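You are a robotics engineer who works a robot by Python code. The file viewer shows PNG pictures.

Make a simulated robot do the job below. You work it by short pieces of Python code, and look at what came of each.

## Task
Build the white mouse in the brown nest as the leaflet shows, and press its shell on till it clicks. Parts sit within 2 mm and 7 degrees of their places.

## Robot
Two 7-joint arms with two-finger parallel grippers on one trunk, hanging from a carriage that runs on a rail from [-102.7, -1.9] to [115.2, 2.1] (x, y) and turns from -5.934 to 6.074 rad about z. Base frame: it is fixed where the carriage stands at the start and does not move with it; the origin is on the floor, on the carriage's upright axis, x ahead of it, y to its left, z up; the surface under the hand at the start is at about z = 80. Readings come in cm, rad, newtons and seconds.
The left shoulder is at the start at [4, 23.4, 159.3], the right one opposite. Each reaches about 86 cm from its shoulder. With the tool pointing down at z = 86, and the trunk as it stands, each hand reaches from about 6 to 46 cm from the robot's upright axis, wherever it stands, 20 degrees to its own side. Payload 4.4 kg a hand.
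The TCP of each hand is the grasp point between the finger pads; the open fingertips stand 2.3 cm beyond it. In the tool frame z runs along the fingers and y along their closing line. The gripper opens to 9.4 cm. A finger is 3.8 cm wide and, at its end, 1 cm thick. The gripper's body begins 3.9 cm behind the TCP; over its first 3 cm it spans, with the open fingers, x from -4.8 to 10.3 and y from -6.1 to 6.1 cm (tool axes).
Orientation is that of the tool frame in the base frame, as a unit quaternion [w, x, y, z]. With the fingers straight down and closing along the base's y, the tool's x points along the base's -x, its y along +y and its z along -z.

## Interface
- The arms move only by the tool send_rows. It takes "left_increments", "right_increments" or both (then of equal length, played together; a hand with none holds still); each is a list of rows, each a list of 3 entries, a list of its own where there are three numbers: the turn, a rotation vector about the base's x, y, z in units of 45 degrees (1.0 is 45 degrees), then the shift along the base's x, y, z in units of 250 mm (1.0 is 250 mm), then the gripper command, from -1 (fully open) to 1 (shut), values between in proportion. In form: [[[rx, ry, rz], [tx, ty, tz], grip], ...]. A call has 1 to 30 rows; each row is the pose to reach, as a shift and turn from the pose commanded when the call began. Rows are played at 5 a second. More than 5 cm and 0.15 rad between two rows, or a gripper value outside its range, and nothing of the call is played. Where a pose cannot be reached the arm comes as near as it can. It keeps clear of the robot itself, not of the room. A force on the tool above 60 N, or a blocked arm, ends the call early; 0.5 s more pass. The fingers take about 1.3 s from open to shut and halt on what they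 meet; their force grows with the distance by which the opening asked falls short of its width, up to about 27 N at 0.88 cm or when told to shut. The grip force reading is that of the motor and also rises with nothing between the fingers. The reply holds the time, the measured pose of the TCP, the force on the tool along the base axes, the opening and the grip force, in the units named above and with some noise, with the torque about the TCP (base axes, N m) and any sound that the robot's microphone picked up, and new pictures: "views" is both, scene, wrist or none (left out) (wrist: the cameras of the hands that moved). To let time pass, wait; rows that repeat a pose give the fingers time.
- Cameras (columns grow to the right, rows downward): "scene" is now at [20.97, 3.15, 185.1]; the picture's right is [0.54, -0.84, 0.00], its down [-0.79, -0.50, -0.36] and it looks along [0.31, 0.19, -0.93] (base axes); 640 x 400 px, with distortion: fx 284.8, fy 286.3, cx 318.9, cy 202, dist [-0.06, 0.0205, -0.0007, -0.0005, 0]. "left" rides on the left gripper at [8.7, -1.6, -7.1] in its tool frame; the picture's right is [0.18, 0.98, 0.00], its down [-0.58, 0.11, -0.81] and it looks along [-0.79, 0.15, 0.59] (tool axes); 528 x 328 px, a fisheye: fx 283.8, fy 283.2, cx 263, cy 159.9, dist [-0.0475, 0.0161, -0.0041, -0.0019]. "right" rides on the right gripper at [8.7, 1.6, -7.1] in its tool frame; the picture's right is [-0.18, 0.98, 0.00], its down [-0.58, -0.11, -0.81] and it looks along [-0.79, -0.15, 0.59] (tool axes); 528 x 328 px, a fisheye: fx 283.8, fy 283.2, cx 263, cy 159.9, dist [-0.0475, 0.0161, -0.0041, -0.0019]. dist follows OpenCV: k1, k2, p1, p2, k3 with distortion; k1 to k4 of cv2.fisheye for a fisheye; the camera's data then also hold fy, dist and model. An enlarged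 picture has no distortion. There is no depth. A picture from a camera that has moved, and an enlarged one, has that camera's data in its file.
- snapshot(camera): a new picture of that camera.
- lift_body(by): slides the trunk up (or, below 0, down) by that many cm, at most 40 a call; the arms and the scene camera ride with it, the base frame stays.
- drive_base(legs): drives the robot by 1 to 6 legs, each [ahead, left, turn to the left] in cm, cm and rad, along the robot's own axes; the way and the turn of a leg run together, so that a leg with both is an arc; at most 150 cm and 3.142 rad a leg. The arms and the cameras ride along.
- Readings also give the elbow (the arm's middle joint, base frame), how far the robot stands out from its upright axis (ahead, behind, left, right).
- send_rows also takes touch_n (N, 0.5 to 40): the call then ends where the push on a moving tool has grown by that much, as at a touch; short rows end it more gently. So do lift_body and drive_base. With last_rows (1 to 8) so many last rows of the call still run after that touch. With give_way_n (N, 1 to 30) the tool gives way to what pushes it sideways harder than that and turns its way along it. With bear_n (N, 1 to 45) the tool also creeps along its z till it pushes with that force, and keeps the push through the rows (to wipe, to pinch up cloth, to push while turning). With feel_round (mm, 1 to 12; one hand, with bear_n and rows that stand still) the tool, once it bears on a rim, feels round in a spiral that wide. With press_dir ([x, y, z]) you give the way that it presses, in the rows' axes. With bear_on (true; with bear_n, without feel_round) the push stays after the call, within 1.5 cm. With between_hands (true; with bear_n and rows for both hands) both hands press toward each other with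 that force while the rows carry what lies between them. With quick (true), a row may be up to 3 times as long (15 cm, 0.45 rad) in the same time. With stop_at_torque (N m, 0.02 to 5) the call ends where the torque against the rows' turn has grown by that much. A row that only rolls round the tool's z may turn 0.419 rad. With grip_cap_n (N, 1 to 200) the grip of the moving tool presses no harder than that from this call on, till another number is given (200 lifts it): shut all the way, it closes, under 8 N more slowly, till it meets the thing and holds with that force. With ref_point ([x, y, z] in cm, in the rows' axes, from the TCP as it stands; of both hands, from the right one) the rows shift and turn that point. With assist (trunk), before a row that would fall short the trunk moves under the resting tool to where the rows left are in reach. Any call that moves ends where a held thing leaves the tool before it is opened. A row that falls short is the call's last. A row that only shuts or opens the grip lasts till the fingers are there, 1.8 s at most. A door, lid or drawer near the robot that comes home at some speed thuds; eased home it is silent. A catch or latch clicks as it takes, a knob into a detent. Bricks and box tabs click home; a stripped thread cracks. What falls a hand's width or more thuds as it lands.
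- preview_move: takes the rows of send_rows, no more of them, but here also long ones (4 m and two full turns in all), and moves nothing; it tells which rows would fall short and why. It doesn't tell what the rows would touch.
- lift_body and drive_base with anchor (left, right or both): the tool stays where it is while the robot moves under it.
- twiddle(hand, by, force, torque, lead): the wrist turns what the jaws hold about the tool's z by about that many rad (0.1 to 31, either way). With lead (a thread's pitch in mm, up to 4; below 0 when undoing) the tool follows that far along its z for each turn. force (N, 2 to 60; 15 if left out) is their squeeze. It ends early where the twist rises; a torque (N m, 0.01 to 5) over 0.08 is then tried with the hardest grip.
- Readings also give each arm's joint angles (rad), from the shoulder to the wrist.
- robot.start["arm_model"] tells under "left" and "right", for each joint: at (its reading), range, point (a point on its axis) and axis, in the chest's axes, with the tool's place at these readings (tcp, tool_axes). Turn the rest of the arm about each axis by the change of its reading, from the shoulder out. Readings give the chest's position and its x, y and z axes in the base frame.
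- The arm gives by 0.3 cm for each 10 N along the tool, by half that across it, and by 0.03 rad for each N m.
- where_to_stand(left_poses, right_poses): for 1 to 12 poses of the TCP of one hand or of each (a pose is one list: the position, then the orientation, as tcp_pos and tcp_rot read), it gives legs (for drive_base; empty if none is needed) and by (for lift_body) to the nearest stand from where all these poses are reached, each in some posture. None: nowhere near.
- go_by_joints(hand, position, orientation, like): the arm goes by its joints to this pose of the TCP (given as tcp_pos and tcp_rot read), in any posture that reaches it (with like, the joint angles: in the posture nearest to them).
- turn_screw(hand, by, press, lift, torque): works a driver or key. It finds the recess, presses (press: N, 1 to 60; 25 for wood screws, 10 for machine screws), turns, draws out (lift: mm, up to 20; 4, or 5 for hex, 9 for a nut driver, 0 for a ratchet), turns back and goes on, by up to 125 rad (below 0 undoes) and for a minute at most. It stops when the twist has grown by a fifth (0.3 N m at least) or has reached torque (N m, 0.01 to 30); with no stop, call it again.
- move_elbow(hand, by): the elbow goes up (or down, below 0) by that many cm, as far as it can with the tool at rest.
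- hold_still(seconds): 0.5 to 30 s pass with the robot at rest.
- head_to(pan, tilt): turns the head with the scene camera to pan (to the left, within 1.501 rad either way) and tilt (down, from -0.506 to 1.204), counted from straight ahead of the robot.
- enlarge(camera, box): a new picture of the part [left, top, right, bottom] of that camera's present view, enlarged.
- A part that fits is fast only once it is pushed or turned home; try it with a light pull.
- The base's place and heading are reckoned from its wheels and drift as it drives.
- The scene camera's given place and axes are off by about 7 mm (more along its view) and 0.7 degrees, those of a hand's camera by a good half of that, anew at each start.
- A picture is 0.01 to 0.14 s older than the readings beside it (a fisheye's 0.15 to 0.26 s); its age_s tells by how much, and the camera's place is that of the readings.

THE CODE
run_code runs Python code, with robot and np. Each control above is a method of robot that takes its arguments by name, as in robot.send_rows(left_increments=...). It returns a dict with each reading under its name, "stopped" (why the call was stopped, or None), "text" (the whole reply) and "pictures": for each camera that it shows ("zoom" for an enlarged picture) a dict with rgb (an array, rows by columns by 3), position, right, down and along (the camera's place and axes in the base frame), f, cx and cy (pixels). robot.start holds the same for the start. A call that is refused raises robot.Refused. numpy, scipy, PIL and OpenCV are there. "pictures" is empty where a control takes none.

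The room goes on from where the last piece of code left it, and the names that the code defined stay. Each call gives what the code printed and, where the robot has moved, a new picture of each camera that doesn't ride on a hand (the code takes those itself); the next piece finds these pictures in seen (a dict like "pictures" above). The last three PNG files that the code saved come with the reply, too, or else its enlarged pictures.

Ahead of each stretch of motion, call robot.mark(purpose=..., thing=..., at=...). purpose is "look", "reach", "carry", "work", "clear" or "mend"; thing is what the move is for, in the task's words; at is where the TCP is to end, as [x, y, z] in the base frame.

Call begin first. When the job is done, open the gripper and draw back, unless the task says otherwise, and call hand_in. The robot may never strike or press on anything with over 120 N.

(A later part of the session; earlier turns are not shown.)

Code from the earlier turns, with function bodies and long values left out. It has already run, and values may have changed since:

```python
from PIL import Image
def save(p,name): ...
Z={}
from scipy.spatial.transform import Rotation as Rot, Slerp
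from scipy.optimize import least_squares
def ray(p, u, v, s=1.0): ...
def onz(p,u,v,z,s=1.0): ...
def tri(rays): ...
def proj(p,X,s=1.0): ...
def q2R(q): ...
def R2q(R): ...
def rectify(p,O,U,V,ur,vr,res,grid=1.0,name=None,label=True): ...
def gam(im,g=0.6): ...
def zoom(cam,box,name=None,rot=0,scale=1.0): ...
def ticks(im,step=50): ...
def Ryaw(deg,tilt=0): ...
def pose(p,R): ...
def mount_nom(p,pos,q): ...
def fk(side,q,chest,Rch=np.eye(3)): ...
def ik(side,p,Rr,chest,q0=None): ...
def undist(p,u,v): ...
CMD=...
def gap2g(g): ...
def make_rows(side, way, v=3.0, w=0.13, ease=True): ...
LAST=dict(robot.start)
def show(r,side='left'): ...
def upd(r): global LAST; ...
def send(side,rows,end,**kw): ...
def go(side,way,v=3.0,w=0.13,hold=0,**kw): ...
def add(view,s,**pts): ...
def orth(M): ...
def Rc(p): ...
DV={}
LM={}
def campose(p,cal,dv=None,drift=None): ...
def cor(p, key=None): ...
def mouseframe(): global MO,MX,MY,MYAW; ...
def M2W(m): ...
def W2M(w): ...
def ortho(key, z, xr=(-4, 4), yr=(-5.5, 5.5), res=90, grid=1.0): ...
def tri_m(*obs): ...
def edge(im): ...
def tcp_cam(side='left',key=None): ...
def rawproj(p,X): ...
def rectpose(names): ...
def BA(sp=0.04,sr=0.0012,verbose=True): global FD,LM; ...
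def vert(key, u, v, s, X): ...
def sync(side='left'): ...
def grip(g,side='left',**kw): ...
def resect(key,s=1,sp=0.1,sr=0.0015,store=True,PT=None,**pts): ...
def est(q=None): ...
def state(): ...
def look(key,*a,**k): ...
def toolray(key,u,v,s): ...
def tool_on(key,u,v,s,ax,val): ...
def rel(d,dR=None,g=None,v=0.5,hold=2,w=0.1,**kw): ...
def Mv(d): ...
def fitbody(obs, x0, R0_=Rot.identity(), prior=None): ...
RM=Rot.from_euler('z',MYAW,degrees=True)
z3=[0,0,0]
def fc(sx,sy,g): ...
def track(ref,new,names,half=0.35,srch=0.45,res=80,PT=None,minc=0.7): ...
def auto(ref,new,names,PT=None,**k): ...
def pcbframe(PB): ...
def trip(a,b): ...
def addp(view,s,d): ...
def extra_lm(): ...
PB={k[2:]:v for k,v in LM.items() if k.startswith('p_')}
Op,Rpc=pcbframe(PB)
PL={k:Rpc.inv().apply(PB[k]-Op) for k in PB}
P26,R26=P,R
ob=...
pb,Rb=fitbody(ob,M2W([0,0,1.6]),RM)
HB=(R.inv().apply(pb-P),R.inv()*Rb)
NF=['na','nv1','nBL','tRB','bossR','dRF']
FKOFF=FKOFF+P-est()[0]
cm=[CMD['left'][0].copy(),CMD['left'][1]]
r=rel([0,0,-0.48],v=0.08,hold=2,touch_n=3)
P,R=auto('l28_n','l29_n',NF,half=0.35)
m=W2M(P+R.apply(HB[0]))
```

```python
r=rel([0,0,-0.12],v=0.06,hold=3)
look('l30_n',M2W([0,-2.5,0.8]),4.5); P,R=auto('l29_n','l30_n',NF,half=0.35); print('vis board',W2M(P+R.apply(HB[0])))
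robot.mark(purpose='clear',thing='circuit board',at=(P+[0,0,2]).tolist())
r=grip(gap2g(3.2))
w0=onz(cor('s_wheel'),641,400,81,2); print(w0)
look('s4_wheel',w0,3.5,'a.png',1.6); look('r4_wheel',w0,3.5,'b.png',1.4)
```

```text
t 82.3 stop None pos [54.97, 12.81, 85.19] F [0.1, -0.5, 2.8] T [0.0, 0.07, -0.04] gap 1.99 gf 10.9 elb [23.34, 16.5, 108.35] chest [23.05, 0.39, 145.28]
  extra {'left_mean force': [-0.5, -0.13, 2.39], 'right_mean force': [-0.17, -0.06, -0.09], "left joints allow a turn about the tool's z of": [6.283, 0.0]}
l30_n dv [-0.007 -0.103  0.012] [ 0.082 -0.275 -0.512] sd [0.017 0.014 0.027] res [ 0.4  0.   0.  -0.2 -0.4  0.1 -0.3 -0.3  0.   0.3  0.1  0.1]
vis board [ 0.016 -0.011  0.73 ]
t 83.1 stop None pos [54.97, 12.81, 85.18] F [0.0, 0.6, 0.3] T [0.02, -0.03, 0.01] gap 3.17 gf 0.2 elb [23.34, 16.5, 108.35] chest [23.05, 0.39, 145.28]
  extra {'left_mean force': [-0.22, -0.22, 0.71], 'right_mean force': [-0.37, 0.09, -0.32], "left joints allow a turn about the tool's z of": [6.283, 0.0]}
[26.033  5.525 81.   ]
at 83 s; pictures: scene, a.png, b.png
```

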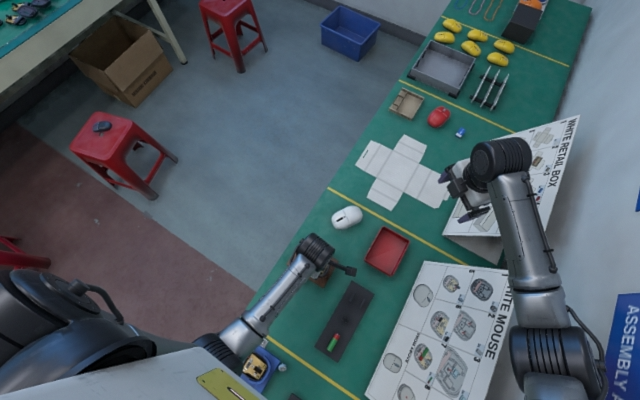

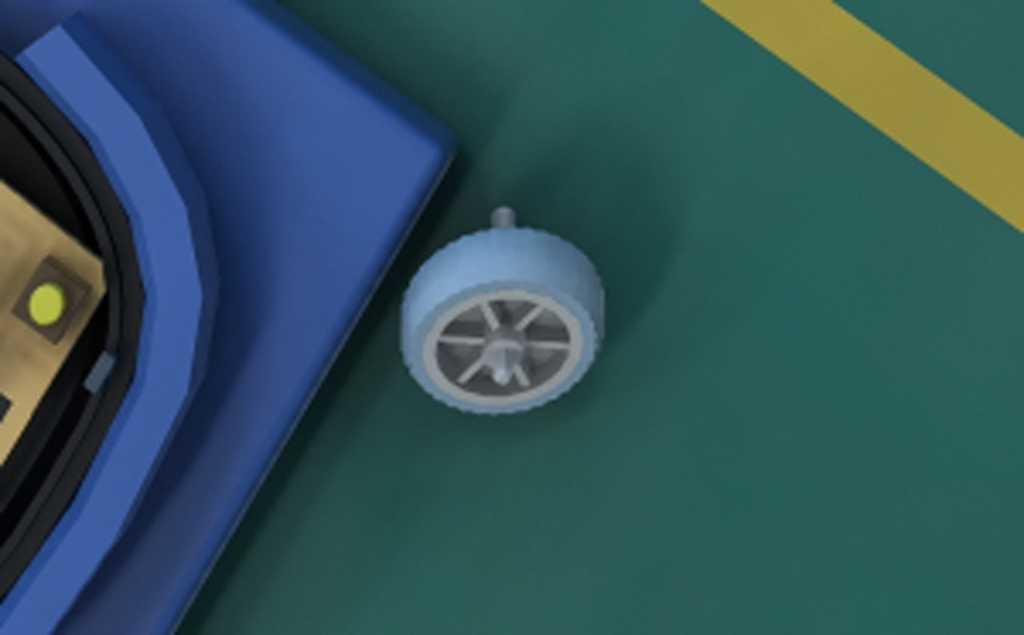

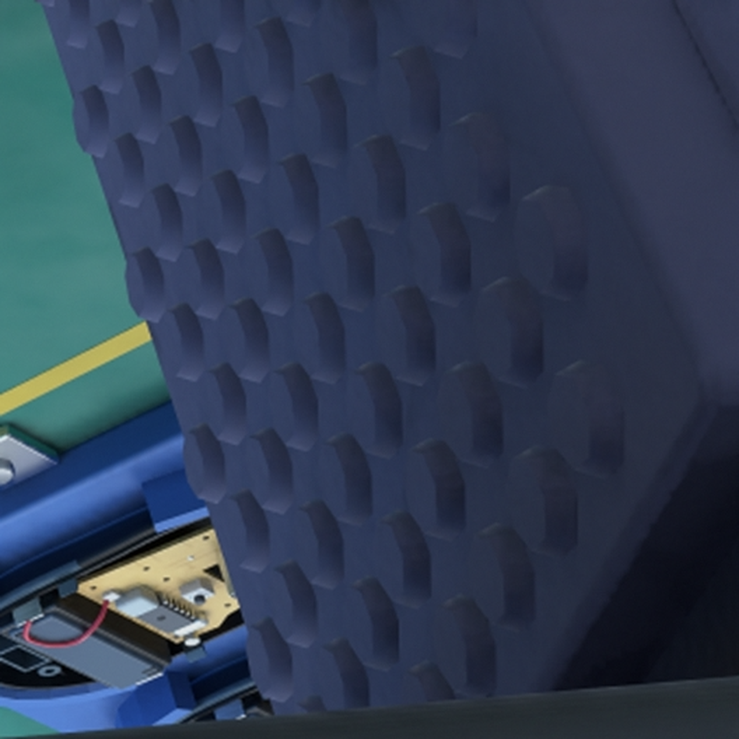

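```python
DV['s4']=DV['s3'].copy()
def t3(r_,s2_,s4_):
    rs=[]
    if r_: rs.append(ray(cor('r_wheel'),791-r_[0],791-r_[1],1.5))
    if s2_: rs.append(ray(cor('s_wheel2'),*s2_,1.5))
    if s4_: rs.append(ray(cor('s4_wheel'),*s4_,1.6))
    x,e=tri(rs); return x,np.round(e,2)
WP={}
for k,v in dict(short=((364,408),(488,347),None),face=((379,418),(486,331),None),corner=((488,403),(432,202),None),sw=((468,195),(159,281),None)).items():
    WP[k],e=t3(*v); print(k,WP[k],e)
resect('s4_wheel',1.6,sp=0.5,PT=WP,short=(502,377),face=(502,346),corner=(447,148),sw=(45,305))
WP['long'],e=t3((445,450),None,(504,214)); print('long',WP['long'],e)
ax=WP['short']-WP['long']; print(np.linalg.norm(ax),np.degrees(np.arctan2(ax[1],ax[0])),np.degrees(np.arcsin(ax[2]/np.linalg.norm(ax))),np.linalg.norm(WP['short']-WP['face']))
print('diam',np.linalg.norm(onz(cor('s4_wheel'),401,320,81.1,1.6)-onz(cor('s4_wheel'),605,320,81.1,1.6)))
print('blue edge',onz(cor('s4_wheel'),172,630,WP['corner'][2],1.6),onz(cor('s4_wheel'),452,155,WP['corner'][2],1.6))
print('blue wall',t3((455,266),(268,268),None),t3((398,252),(262,335),None),t3((520,258),(243,196),None))
im=rectify(cor('s_wheel2'),[0,0,81],[0,1,0],[1,0,0],(2,11),(22,30),90); Image.fromarray(im).save('a.png')
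look('s4_tray',[44,-3,81],7,'b.png',1.6); look('r4_tray',[46.4,-2.8,81],3,'c.png',1.2)
```

```text
short [25.695  5.194 81.58 ] [0.02 0.02]
face [25.892  5.358 81.248] [0.02 0.02]
corner [27.085  7.15  80.885] [0.07 0.07]
sw [23.748  9.862 82.804] [0.02 0.02]
s4_wheel dv [0.07  0.004 0.137] [0.379 0.078 0.067] sd [0.138 0.132 0.214] res [-0.1  1.7  2.1  1.6 -3.9 -2.9  1.8 -0.5]
long [26.752  6.178 80.058] [0. 0.]
2.098520895301282 -137.06776037208866 46.52551467355369 0.4196307510598941
diam 2.3258010725584533
blue edge [21.535  6.892 80.885] [27.059  6.999 80.885]
blue wall (array([24.796,  8.574, 82.38 ]), array([0.02, 0.02])) (array([23.874,  7.992, 82.757]), array([0.15, 0.15])) (array([25.529,  9.589, 82.198]), array([0.1, 0.1]))
at 83 s; pictures: a.png, b.png, c.png
```

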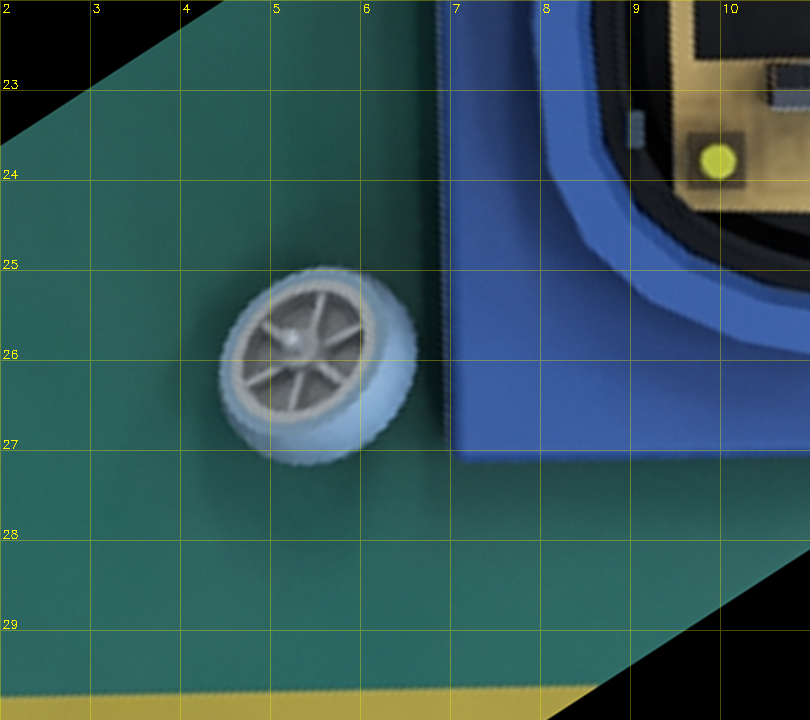

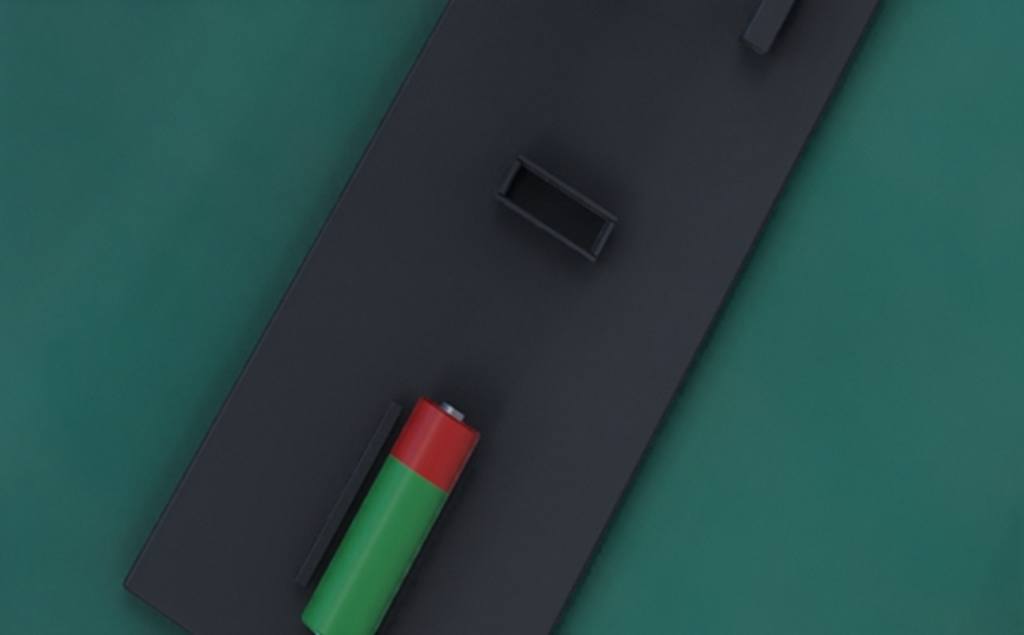

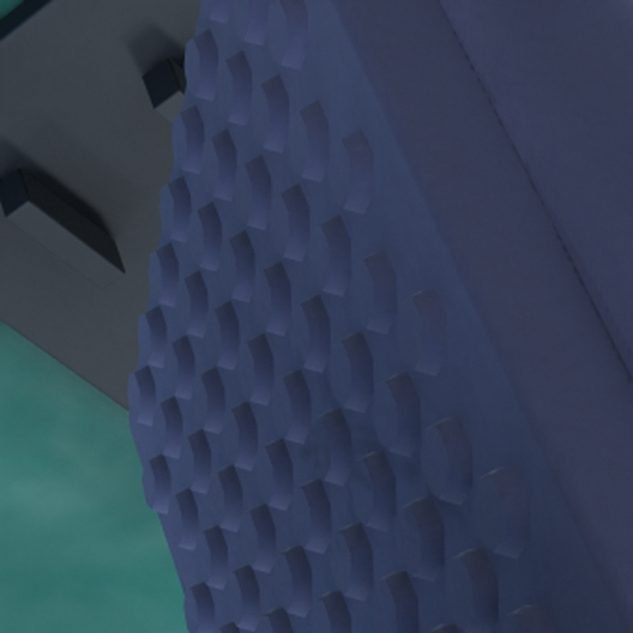

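```python
def onplane(p,u,v,s,O,n):
    o,d=ray(p,u,v,s); return o+d*((O-o)@n)/(d@n)
def inP(key,uv,s,axis,val):
    n=Rpc.as_matrix()[:,axis]; return Rpc.inv().apply(onplane(cor(key),*uv,s,Op+n*val,n)-Op)
print('enc ring',inP('r2_pcb',(379,501),1.6,0,0.5),inP('r_pcb',(791-407,791-315),1.5,0,0.5))
print('slot',inP('l22_pcb',(574,261),2.2,2,0),inP('l22_pcb',(752,295),2.2,2,0),inP('l22_pcb',(749,291),2.2,2,-0.13),inP('l22_pcb',(668,606),2.2,2,-0.13),inP('s2_pcb',(288,222),1.6,2,0),inP('s2_pcb',(486,254),1.6,2,0),inP('s2_pcb',(273,326),1.6,2,0),inP('s2_pcb',(473,358),1.6,2,0))
print('enc seam',inP('l22_pcb',(516,421),2.2,1,-3.44),'top seams',inP('l22_pcb',(508,520),2.2,2,1.23),inP('l22_pcb',(501,558),2.2,2,1.22))
print('fork',inP('l22_pcb',(765,530),2.2,2,0.95),inP('l22_pcb',(748,575),2.2,2,0.95))
def wheelframe(a):
    a=a/np.linalg.norm(a); c=np.cross(a,[0,0,1]); c/=np.linalg.norm(c); u=np.cross(c,a); return a,c,u
wa,wc,wu=wheelframe(ax); WC=WP['face']-0.35*wa; print(wa,wc,wu,WC)
Rg=Rot.from_matrix(np.stack([wc,-wa,-wu],1)); tg=WC-Rg.apply([1.75,0,2.92]); th=tg+2.6*wu
p,Rr_,g0=CMD['left']; g=gap2g(1.5)
way=[(p+[0,0,1.8],Rr_,g0),(p+[-2,-0.5,4.5],Ryaw(70),g0),(th+[5,2,3.5],Rot.from_rotvec((Rg*Ryaw(-40).inv()).as_rotvec()*0.55)*Ryaw(-40),g),(th+wu*1.5,Rg,g),(th,Rg,g)]
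rows,end=make_rows('left',way,1.8,0.148); print(len(rows),robot.preview_move(left_increments=rows)['text'])
q,e=ik('left',tg,Rg,np.array(LAST['chest position'])); print(q,e,fk('left',q,np.array(LAST['chest position']))[2][3:6])
```

```text
enc ring [ 0.5   -3.083  0.674] [ 0.5   -3.054  0.683]
slot [ 0.464 -4.28   0.   ] [-0.736 -4.274 -0.   ] [-0.735 -4.233 -0.13 ] [-0.748 -1.755 -0.13 ] [-0.72  -4.303  0.   ] [-0.738 -1.814  0.   ] [ 0.477 -4.284  0.   ] [ 0.449 -1.785  0.   ]
enc seam [ 0.707 -3.44   0.551] top seams [ 0.706 -3.141  1.23 ] [ 0.708 -2.845  1.22 ]
fork [-1.052 -3.199  0.95 ] [-1.028 -2.839  0.95 ]
[-0.504 -0.469  0.726] [-0.681  0.732  0.   ] [0.531 0.494 0.688] [26.069  5.522 80.994]
22 every row is in reach
[-0.371  0.283 -0.662  1.61   0.812 -1.354 -0.38 ] 0.00020475428910614421 [[ 16.098  32.439 110.379]
 [ 22.236  26.983 103.248]
 [ 37.419  13.691  94.15 ]]
at 83 s; pictures: scene
```

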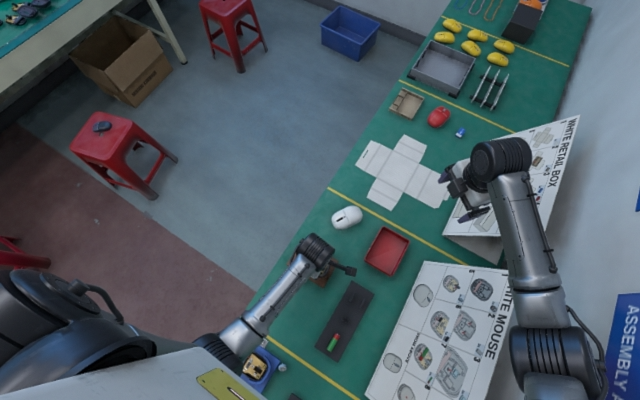

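```python
robot.mark(purpose='reach',thing='scroll wheel',at=tg.tolist())
r=send('left',rows+[rows[-1]]*4,end)
FKOFF=np.array([0.0,0.0,0.05]); P,R=state()
look('l31_w',WC,3.0,'a.png',2); look('r5_31',M2W([0,-1,0.8]),5,'b.png',1.8); look('s5_n',M2W([0,-0.5,0.8]),5,'c.png',2)
```

```text
t 88.4 stop None pos [30.07, 6.78, 84.55] F [-0.6, -0.8, 0.2] T [-0.02, 0.02, 0.0] gap 1.46 gf 0.1 elb [20.26, 36.91, 110.76] chest [23.05, 0.39, 145.26]
  extra {'left_mean force': [0.03, 0.1, 0.04], 'right_mean force': [-0.04, 0.25, -0.01], "left joints allow a turn about the tool's z of": [2.967, -3.316]}
fk [30.061  6.808 84.676] -cmd [-0.133 -0.16  -0.116] rot mrad [ 1.6 -2.2  5.7] | cam-fk [0.054 0.091 0.015] [-0.1 -0.1 -2.6] read-fk [ 0.009 -0.028 -0.126]
at 88 s; pictures: scene, a.png, b.png, c.png
```

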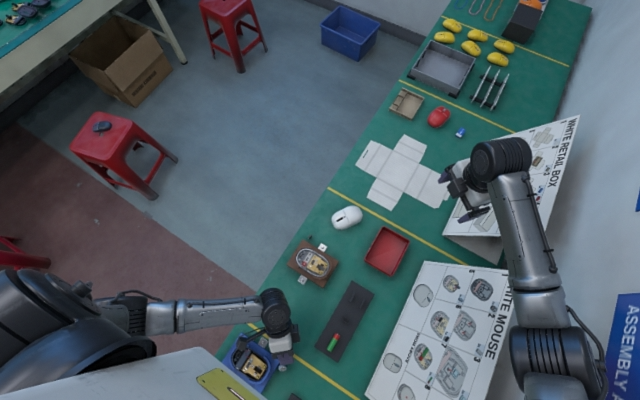

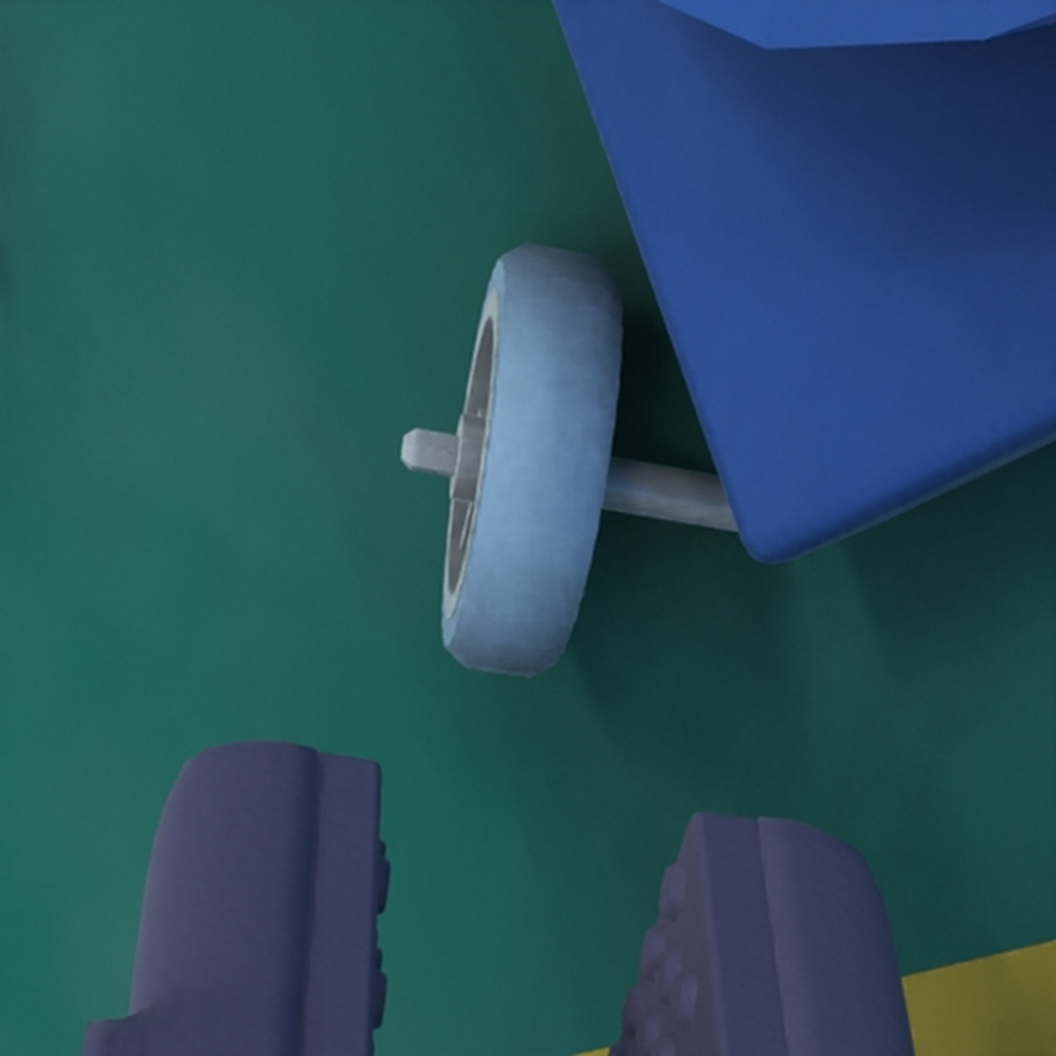

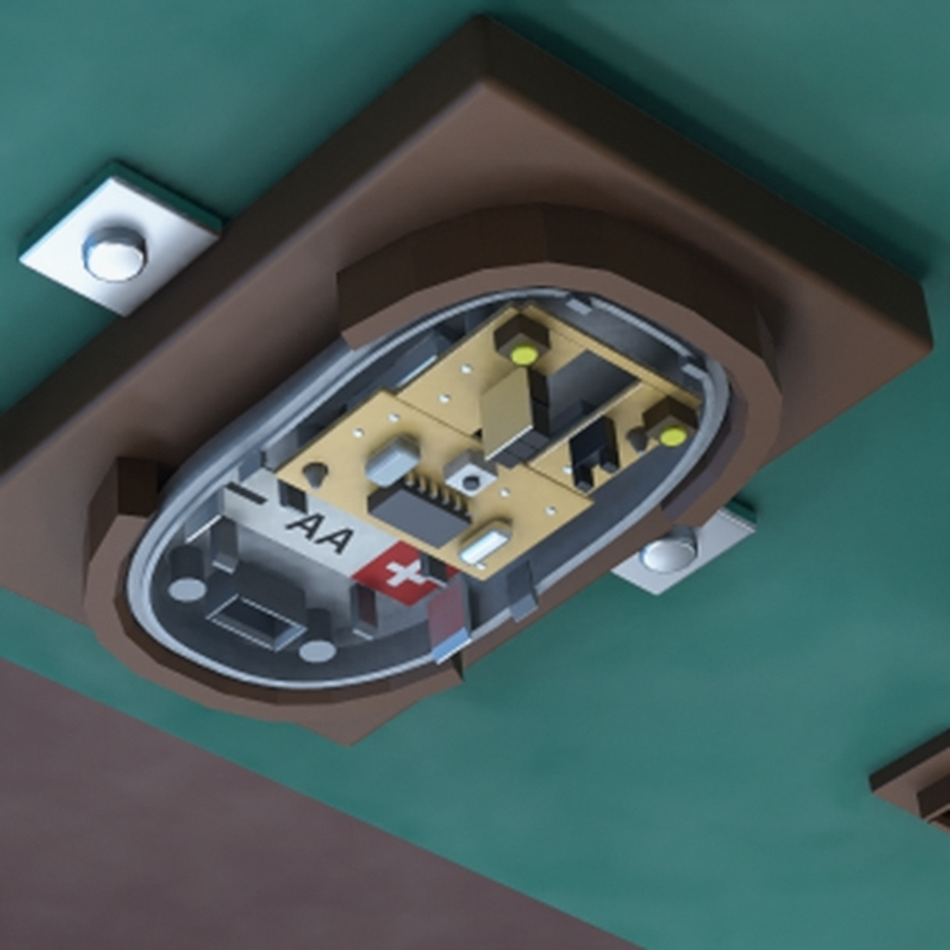

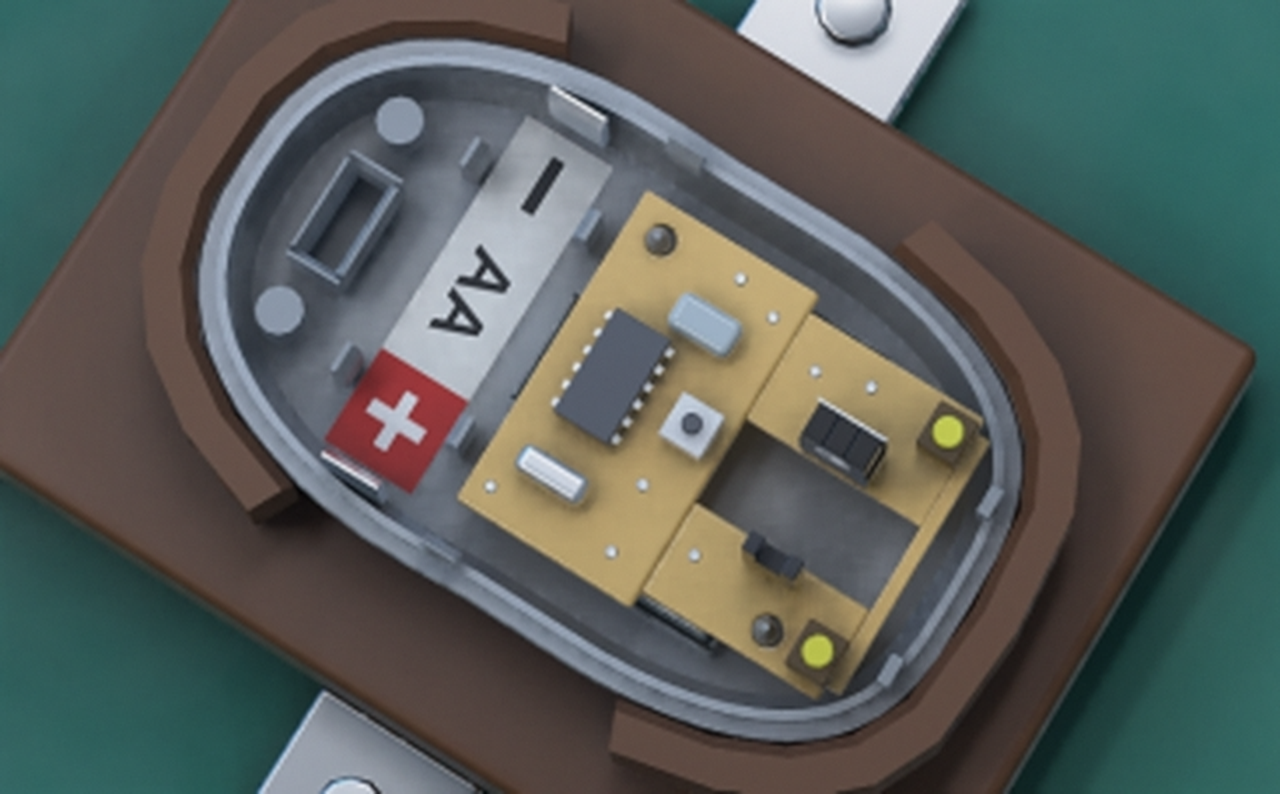

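```python
for k,uv,o in (('short',(402,449),((364,408),(488,347))),('face',(470,457),((379,418),(486,331)))):
    print(k,tri([ray(cor('l31_w'),*uv,2),ray(cor('r_wheel'),791-o[0][0],791-o[0][1],1.5),ray(cor('s_wheel2'),*o[1],1.5)]))
P,R=resect('l31_w',2,sp=0.15,PT=WP,short=(402,449),face=(470,457)); print(P,'fk err',P-est()[0])
ft=R.inv().apply(WP['face']-P); print('face',ft)
o,dv_=toolray('l31_w',470,457,2); nrm=np.array([dv_[0],0,dv_[2]]); nrm/=np.linalg.norm(nrm); perp=np.array([nrm[2],0,-nrm[0]])
def wp(u,v,key='l31_w',s=2):
    o,d=toolray(key,u,v,s); X=o+d*((ft-o)@nrm)/(d@nrm)-ft; return np.array([X[1],X@perp])
for nm,uv in dict(tip=(402,449),s1=(415,429),s2=(410,470),hub1=(460,414),hub2=(450,498),faceT=(498,261),faceB=(443,645),trT1=(526,243),trT2=(596,256),trB1=(468,668),trB2=(532,677),backT=(620,287),backB=(560,662),l1=(612,457),l2=(603,510),l3=(719,476),l4=(738,532)).items(): print(nm,wp(*uv),end='; ')
print()
print('blue corner in tool',R.inv().apply(onz(cor('l31_w'),756,556,80.95,2)-P),onz(cor('l31_w'),756,556,80.95,2),onz(cor('l31_w'),560,15,80.95,2))
print(tri([ray(cor('l31_w'),760,545,2),ray(cor('s_wheel2'),434,203,1.5)]))
print('fine', R.inv().apply(wa))
```

```text
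short (array([25.665,  5.209, 81.533]), [np.float64(0.029876445391694026), np.float64(0.021354896870960555), np.float64(0.04190667260917607)])
face (array([25.856,  5.373, 81.197]), [np.float64(0.039379020591044284), np.float64(0.012309415301785484), np.float64(0.04590132905561733)])
l31_w dv [ 0.063 -0.027  0.051] [-0.09  -0.126  0.026] sd [0.027 0.108 0.096] res [-0.2 -0.9  0.2  0.9]
[30.179  6.872 84.743] fk err [0.118 0.063 0.067]
face [ 1.827 -0.345  5.425]
tip [-0.411 -0.014]; s1 [-0.35   0.104]; s2 [-0.347 -0.119]; hub1 [-0.099  0.226]; hub2 [-0.087 -0.231]; faceT [-0.007  1.043]; faceB [-0.001 -1.057]; trT1 [0.138 1.159]; trT2 [0.55  1.163]; trB1 [ 0.174 -1.165]; trB2 [ 0.579 -1.156]; backT [0.719 1.032]; backB [ 0.737 -1.042]; l1 [0.841 0.145]; l2 [ 0.842 -0.149]; l3 [1.506 0.148]; l4 [ 1.688 -0.138]; 
blue corner in tool [2.202 1.211 4.224] [27.054  6.96  80.95 ] [24.199  6.847 80.95 ]
(array([27.031,  7.055, 81.002]), [np.float64(0.019888502178970743), np.float64(0.0198885021789728)])
fine [ 0.002 -1.    -0.003]
at 88 s; pictures: none, as the robot has not moved
```

```python
FKOFF=FKOFF+P-est()[0]; P31,R31=P,R
r=rel(R.apply([0.03,-0.01,2.42]),v=0.4,hold=4)
P,R=state(); print('face by fk',R.inv().apply(WP['face']-P))
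look('l32_w',WC,2.4,'a.png',1.6)
```

```text
t 90.9 stop None pos [28.76, 5.72, 83.11] F [0.8, -0.1, -0.5] T [-0.01, 0.0, 0.04] gap 1.46 gf 0.1 elb [19.51, 35.85, 110.5] chest [23.05, 0.39, 145.26]
  extra {'left_mean force': [-0.23, -0.14, -0.11], 'right_mean force': [0.09, -0.07, -0.05], "left joints allow a turn about the tool's z of": [2.967, -3.142]}
fk [28.869  5.791 83.088] -cmd [-0.021  0.003 -0.042] rot mrad [ 0.3 -4.7  5.8] | cam-fk [-0.173  0.023 -0.128] [ 2.6  1.8 -3.9] read-fk [-0.109 -0.071  0.022]
face by fk [ 1.73  -0.376  3.049]
at 91 s; pictures: scene, a.png
```

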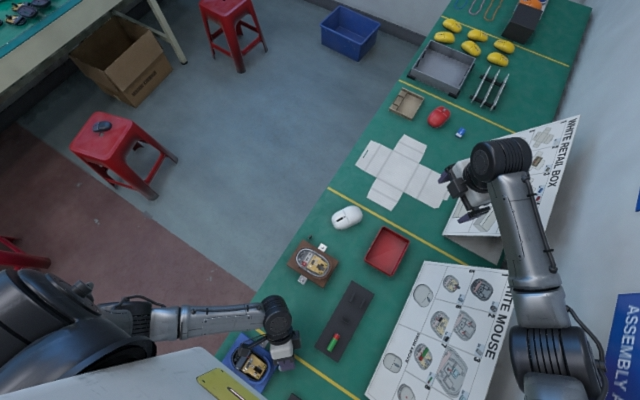

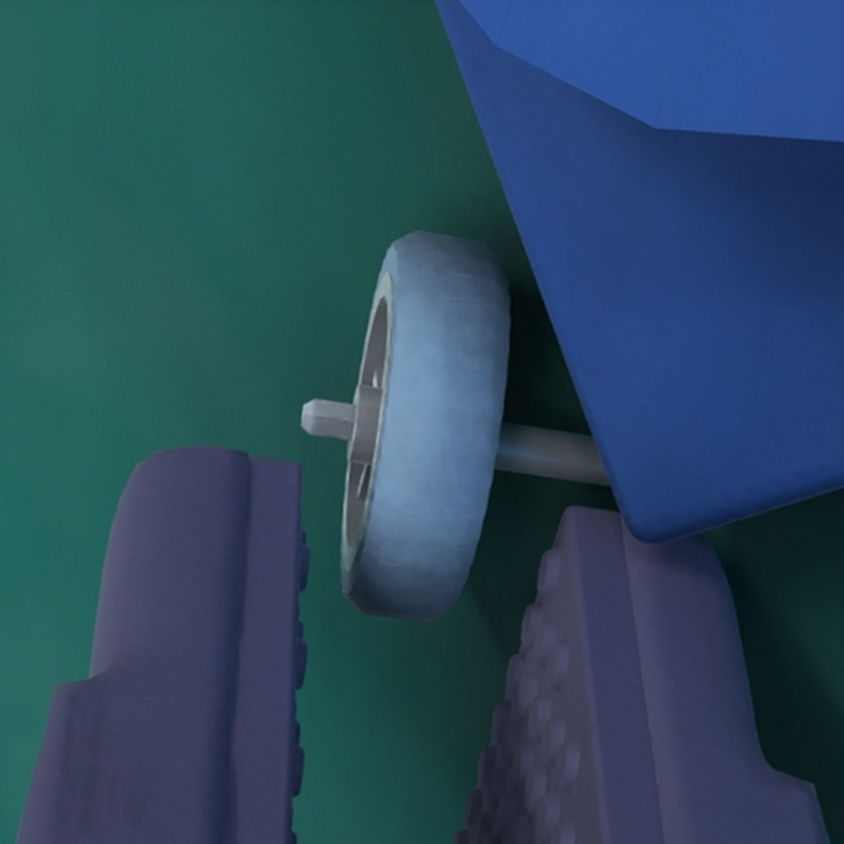

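```python
def wheel_in_tool(key,s,tip,face,tT,tB,Rw=1.16):
    def f(x):
        e=[]
        for uv,dy in ((tip,-0.365-0.41),(face,-0.365)):
            if uv is None: continue
            o,d=toolray(key,*uv,s); e+=list(np.cross(x+[0,dy,0]-o,d))
        for uv in tT+tB:
            o,d=toolray(key,*uv,s); n=np.cross(d,[0,1,0]); n/=np.linalg.norm(n); e.append(abs((x-o)@n)-Rw)
        return e
    so=least_squares(f,[1.75,0,3.0]); print('res',np.round(so.fun,3)); return so.x
wt=wheel_in_tool('l32_w',1.6,(302,417),(367,422),[(420,231),(482,242)],[(364,614),(425,621)]); print(wt)
print(wheel_in_tool('l31_w',2,(402,449),(470,457),[(526,243),(596,256)],[(468,668),(532,677)]))
```

```text
res [ 0.001 -0.017  0.002 -0.001  0.015 -0.002  0.     0.     0.005 -0.007]
[ 1.634 -0.03   3.13 ]
res [-0.156  0.773 -0.135  0.21   0.771  0.034 -0.37  -0.37  -0.407 -0.407]
[ 7.571 -1.001 -7.068]
at 91 s; pictures: none, as the robot has not moved
```

```python
d=R.apply([0,-0.01,0.16]); dd=(d/25).tolist(); g=CMD['left'][2]
r=send('left',[[z3,dd,g],[z3,dd,g],[z3,dd,g],[z3,dd,1.0],[z3,dd,1.0]],[CMD['left'][0]+d,CMD['left'][1],1.0],grip_cap_n=20)
P,R=state()
look('l33_w',WC,2.4,'a.png',1.6)
```

```text
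t 93.1 stop None pos [28.68, 5.61, 83.02] F [0.3, -1.2, 0.0] T [0.0, 0.04, -0.01] gap 0.59 gf 16.3 elb [19.51, 35.66, 110.66] chest [23.05, 0.39, 145.26]
  extra {'left_mean force': [-0.23, -0.08, 1.05], 'right_mean force': [0.05, 0.05, -0.14], "left joints allow a turn about the tool's z of": [2.967, -3.142]}
fk [28.836  5.711 82.974] -cmd [ 0.035  0.007 -0.052] rot mrad [ 1.7 -2.3  5. ] | cam-fk [-0.022  0.024  0.022] [ 1.   1.1 -2.3] read-fk [-0.156 -0.101  0.046]
at 93 s; pictures: scene, a.png
```

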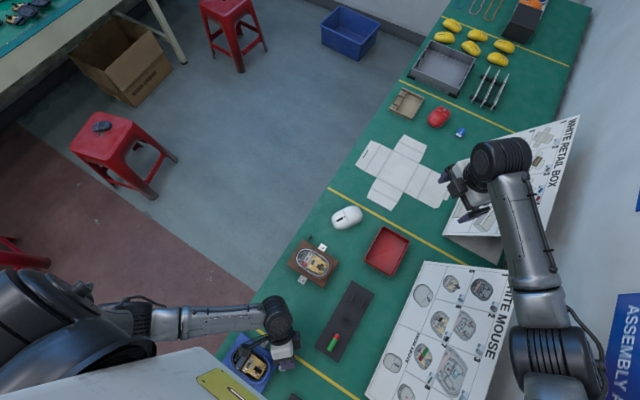

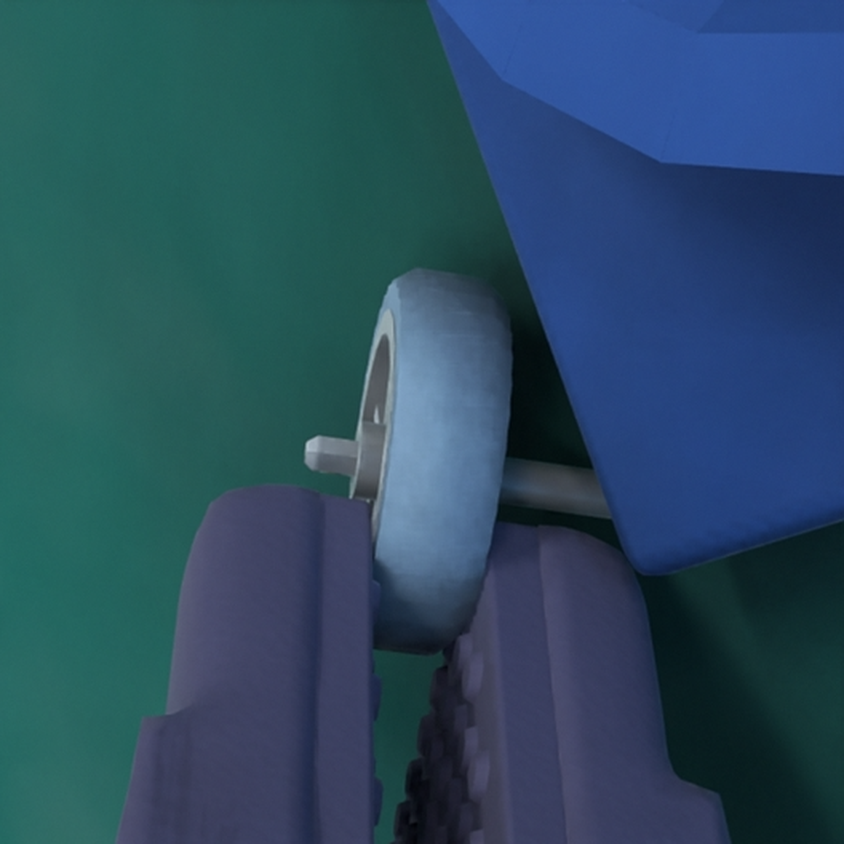

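```python
wt=wheel_in_tool('l33_w',1.6,(305,453),(371,458),[(419,268),(480,279)],[(432,654)]); print(wt)
Rp=Ryaw(MYAW+90-0.15); tgt=M2W([-0.33,-3.0,3.5])-Rp.apply([1.67,0,2.93])+[0.12,0,0.1]
robot.mark(purpose='carry',thing='scroll wheel',at=(tgt-[0,0,2.1]).tolist())
p,Rr_,_=CMD['left']
way=[(p+[0.25,-0.25,1.2],Rr_,1),(p+[1.0,-0.2,3.5],Rr_,1),(p+[8,2,6.5],Ryaw(-25),1),(tgt+[0,0,1.2],Rp,1),(tgt,Rp,1)]
rows,end=make_rows('left',way,1.5,0.148); print(len(rows),robot.preview_move(left_increments=rows)['text'])
r=send('left',rows+[rows[-1]]*min(4,30-len(rows)),end)
FKOFF=np.array([0.05,-0.05,0.06]); state()
look('l34_n',M2W([0,-2.8,1.8]),3.6,'a.png',2.2); look('r6_34',M2W([0,-2,1.8]),4.5,'b.png',2)
```

```text
res [ 0.006 -0.022  0.006 -0.006  0.011 -0.006  0.002  0.001 -0.007]
[1.662 0.031 3.022]
24 every row is in reach
t 98.8 stop None pos [54.56, 13.24, 88.28] F [0.9, 0.0, 0.2] T [0.0, 0.03, -0.03] gap 0.59 gf 16.7 elb [22.58, 16.66, 108.74] chest [23.06, 0.44, 145.25]
  extra {'left_mean force': [-0.15, -0.27, -0.08], 'right_mean force': [-0.2, 0.12, 0.21], "left joints allow a turn about the tool's z of": [6.283, 0.0]}
fk [54.724 13.299 88.271] -cmd [-0.072  0.09   0.001] rot mrad [0.4 1.9 5.1] | cam-fk [-0.07   0.12  -0.095] [ 0.8 -4.3 -0. ] read-fk [-0.164 -0.059  0.009]
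at 99 s; pictures: scene, a.png, b.png
```

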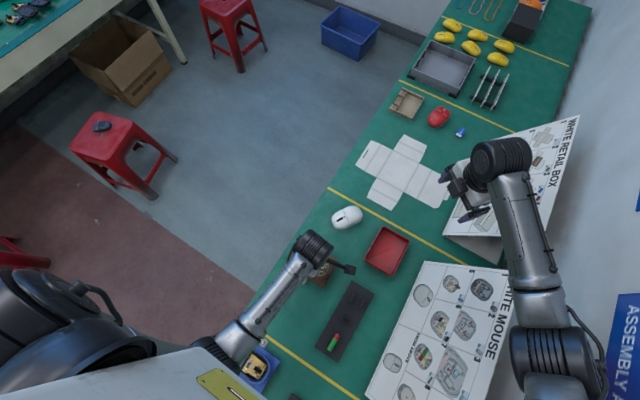

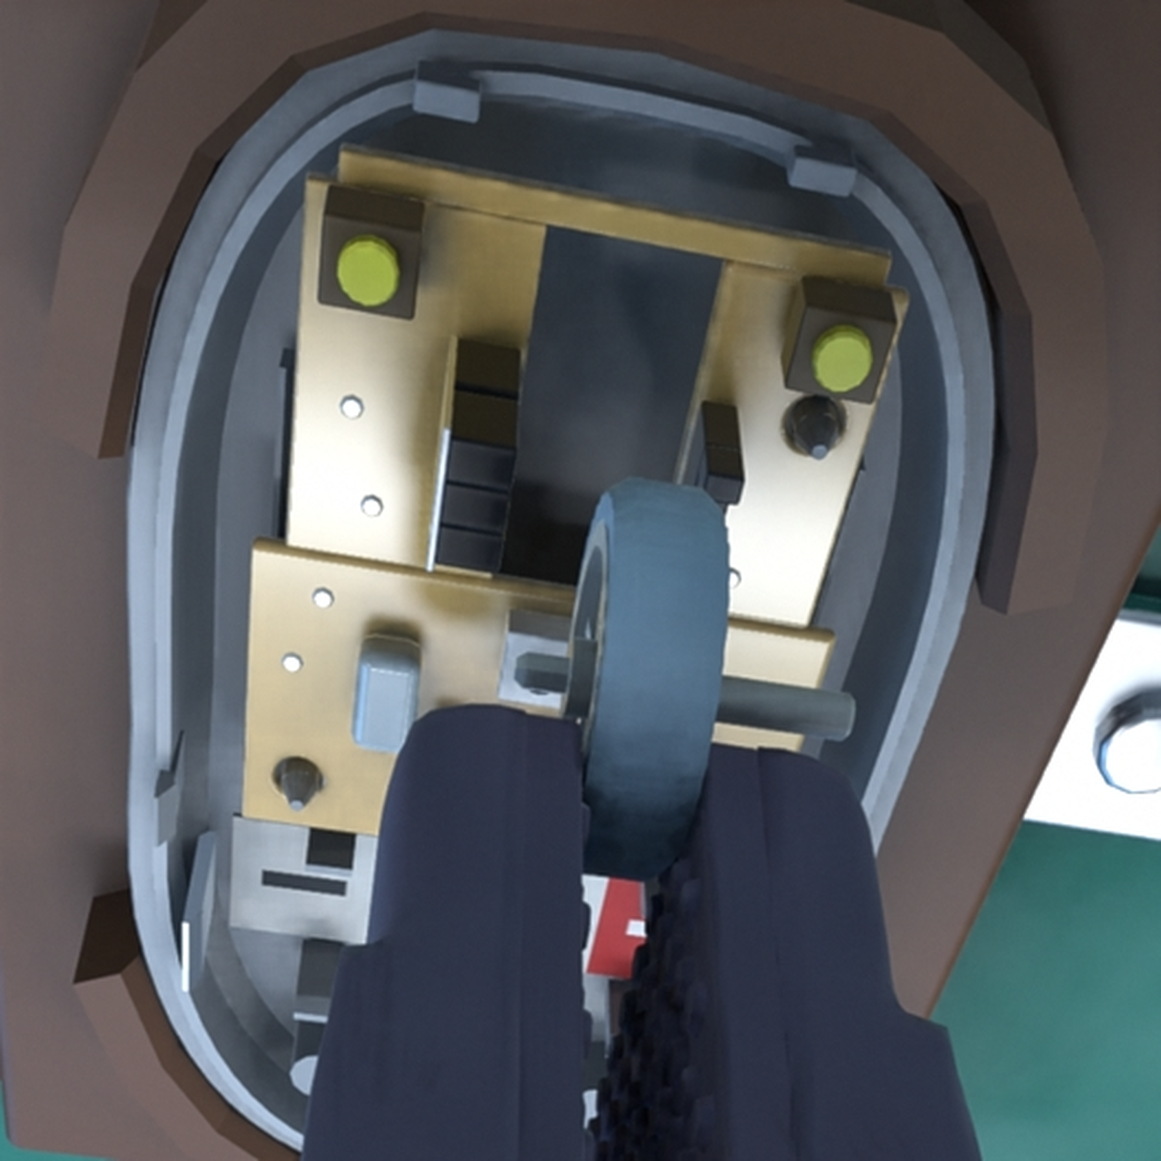

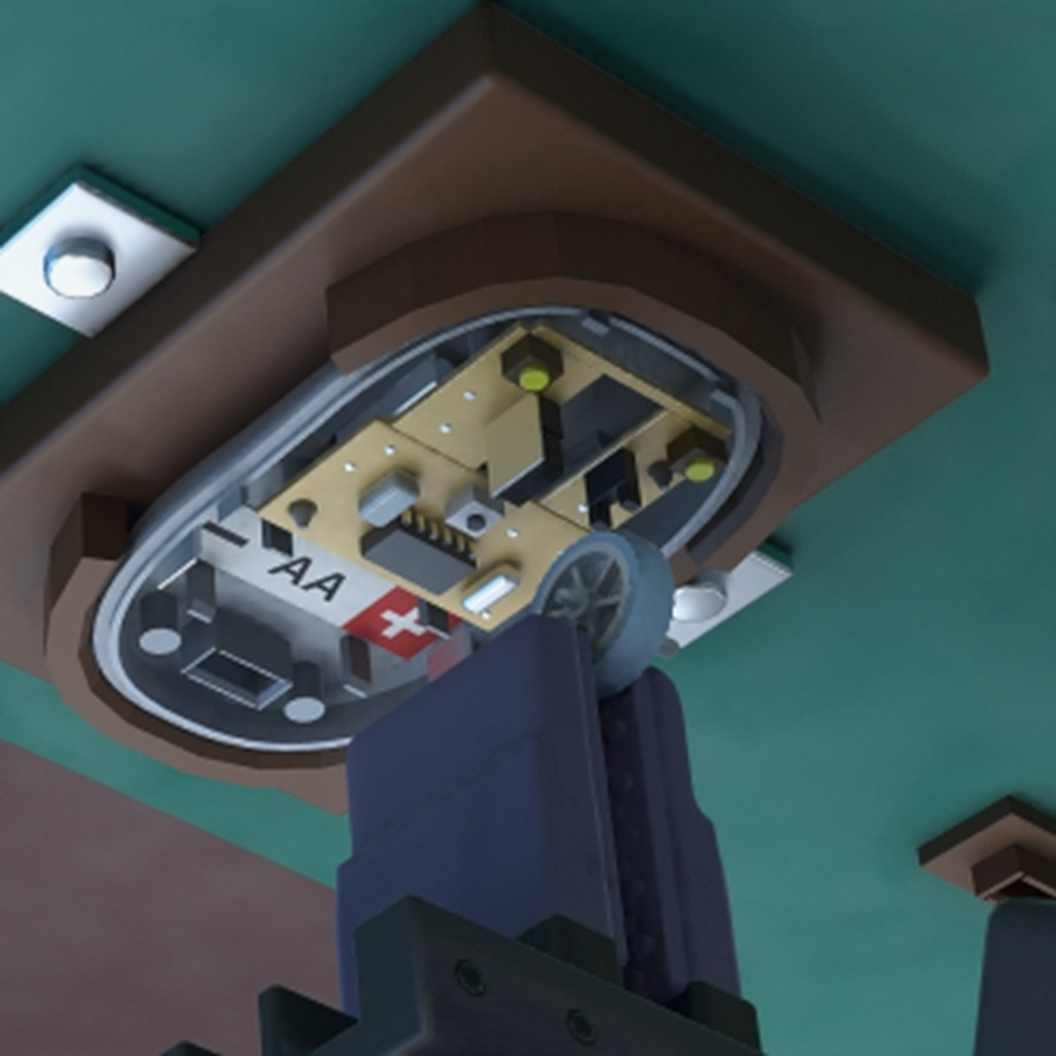

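```python
PZ=0.735
PW={k:M2W(v+[0,0,PZ]) for k,v in PL.items()}; PW.update({k:LM[k] for k in ('pinFR','pinBL','bossL','bossR','minus','plus')})
P,R=resect('l34_n',2.2,PT=PW,swL=(367,273),swR=(844,362),d1=(351,407),d2=(371,505),d3=(322,598),d4=(291,662),cML=(254,546),cMR=(834,639),fL=(341,154),fR=(891,259),eFI=(515,447),eBI=(497,573),kFO=(744,477),pinFR=(820,452),pinBL=(297,803))
print(W2M(P),(R*Ryaw(MYAW+90).inv()).as_rotvec()*1e3,'fk err',P-est()[0]); FKOFF=FKOFF+P-est()[0]
resect('r6_34',2,PT=PW,swL=(535,380),swR=(700,470),d1=(470,395),d2=(445,429),d3=(389,449),d4=(349,467),btn=(477,523),d5=(513,533),cBL=(259,514),cML=(378,423),bossL=(159,641),bossR=(305,710))
S,e=tri([ray(cor('l34_n'),515,672,2.2),ray(cor('r6_34'),556,597,2)]); print('short',W2M(S),e,R.inv().apply(S-P))
Lg,e=tri([ray(cor('l34_n'),852,717,2.2),ray(cor('r6_34'),670,650,2)]); print('long',W2M(Lg),e,R.inv().apply(Lg-P))
Fc,e=tri([ray(cor('l34_n'),585,680,2.2),ray(cor('r6_34'),580,606,2)]); print('face',W2M(Fc),e,R.inv().apply(Fc-P))
print(wheel_in_tool('l34_n',2.2,(515,672),None,[(632,477),(700,488)],[(645,880)]))
Image.fromarray(gam(Z['r6_34']['rgb'][180:370,220:370],0.7)).resize((900,1140),Image.BICUBIC).save('a.png')
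```

```text
l34_n dv [-0.024 -0.098  0.063] [-2.039 -0.216 -1.29 ] sd [0.02  0.018 0.022] res [ 0.3  0.7 -0.4  0.2  0.4 -0.   0.3  0.2  0.1 -0.3  0.6  0.1 -0.2 -3.1  1.1 -2.2 -0.6 -0.6  0.7  0.2 -0.1  3.1  1.2  0.8  0.1  1.1 -0.5 -0.8 -3.
  0.1]
[-0.357 -1.23   6.481] [-0.838 -2.635  1.196] fk err [-0.082  0.01  -0.05 ]
r6_34 dv [-0.102  0.037  0.004] [-2.3    0.446 -1.139] sd [0.067 0.061 0.072] res [-0.3  1.5  0.2  0.9  0.6  1.2  0.9 -0.3  0.9  1.3  1.   0.4 -0.6  1.2  0.4 -0.6 -2.5  1.  -0.8 -3.   1.2 -1.5 -1.  -2.2]
short [ 0.41  -2.971  3.672] [np.float64(0.025297320343375763), np.float64(0.025297320343376173)] [ 1.74  -0.758  2.812]
long [-1.716 -2.985  3.585] [np.float64(0.02339741905300046), np.float64(0.023397419053001897)] [1.751 1.369 2.894]
face [-0.022 -2.977  3.631] [np.float64(0.016730164926867346), np.float64(0.016730164926866575)] [ 1.745 -0.325  2.852]
res [-0.001 -0.027  0.002  0.003  0.01  -0.014]
[1.683 0.033 2.988]
at 99 s; pictures: a.png
```

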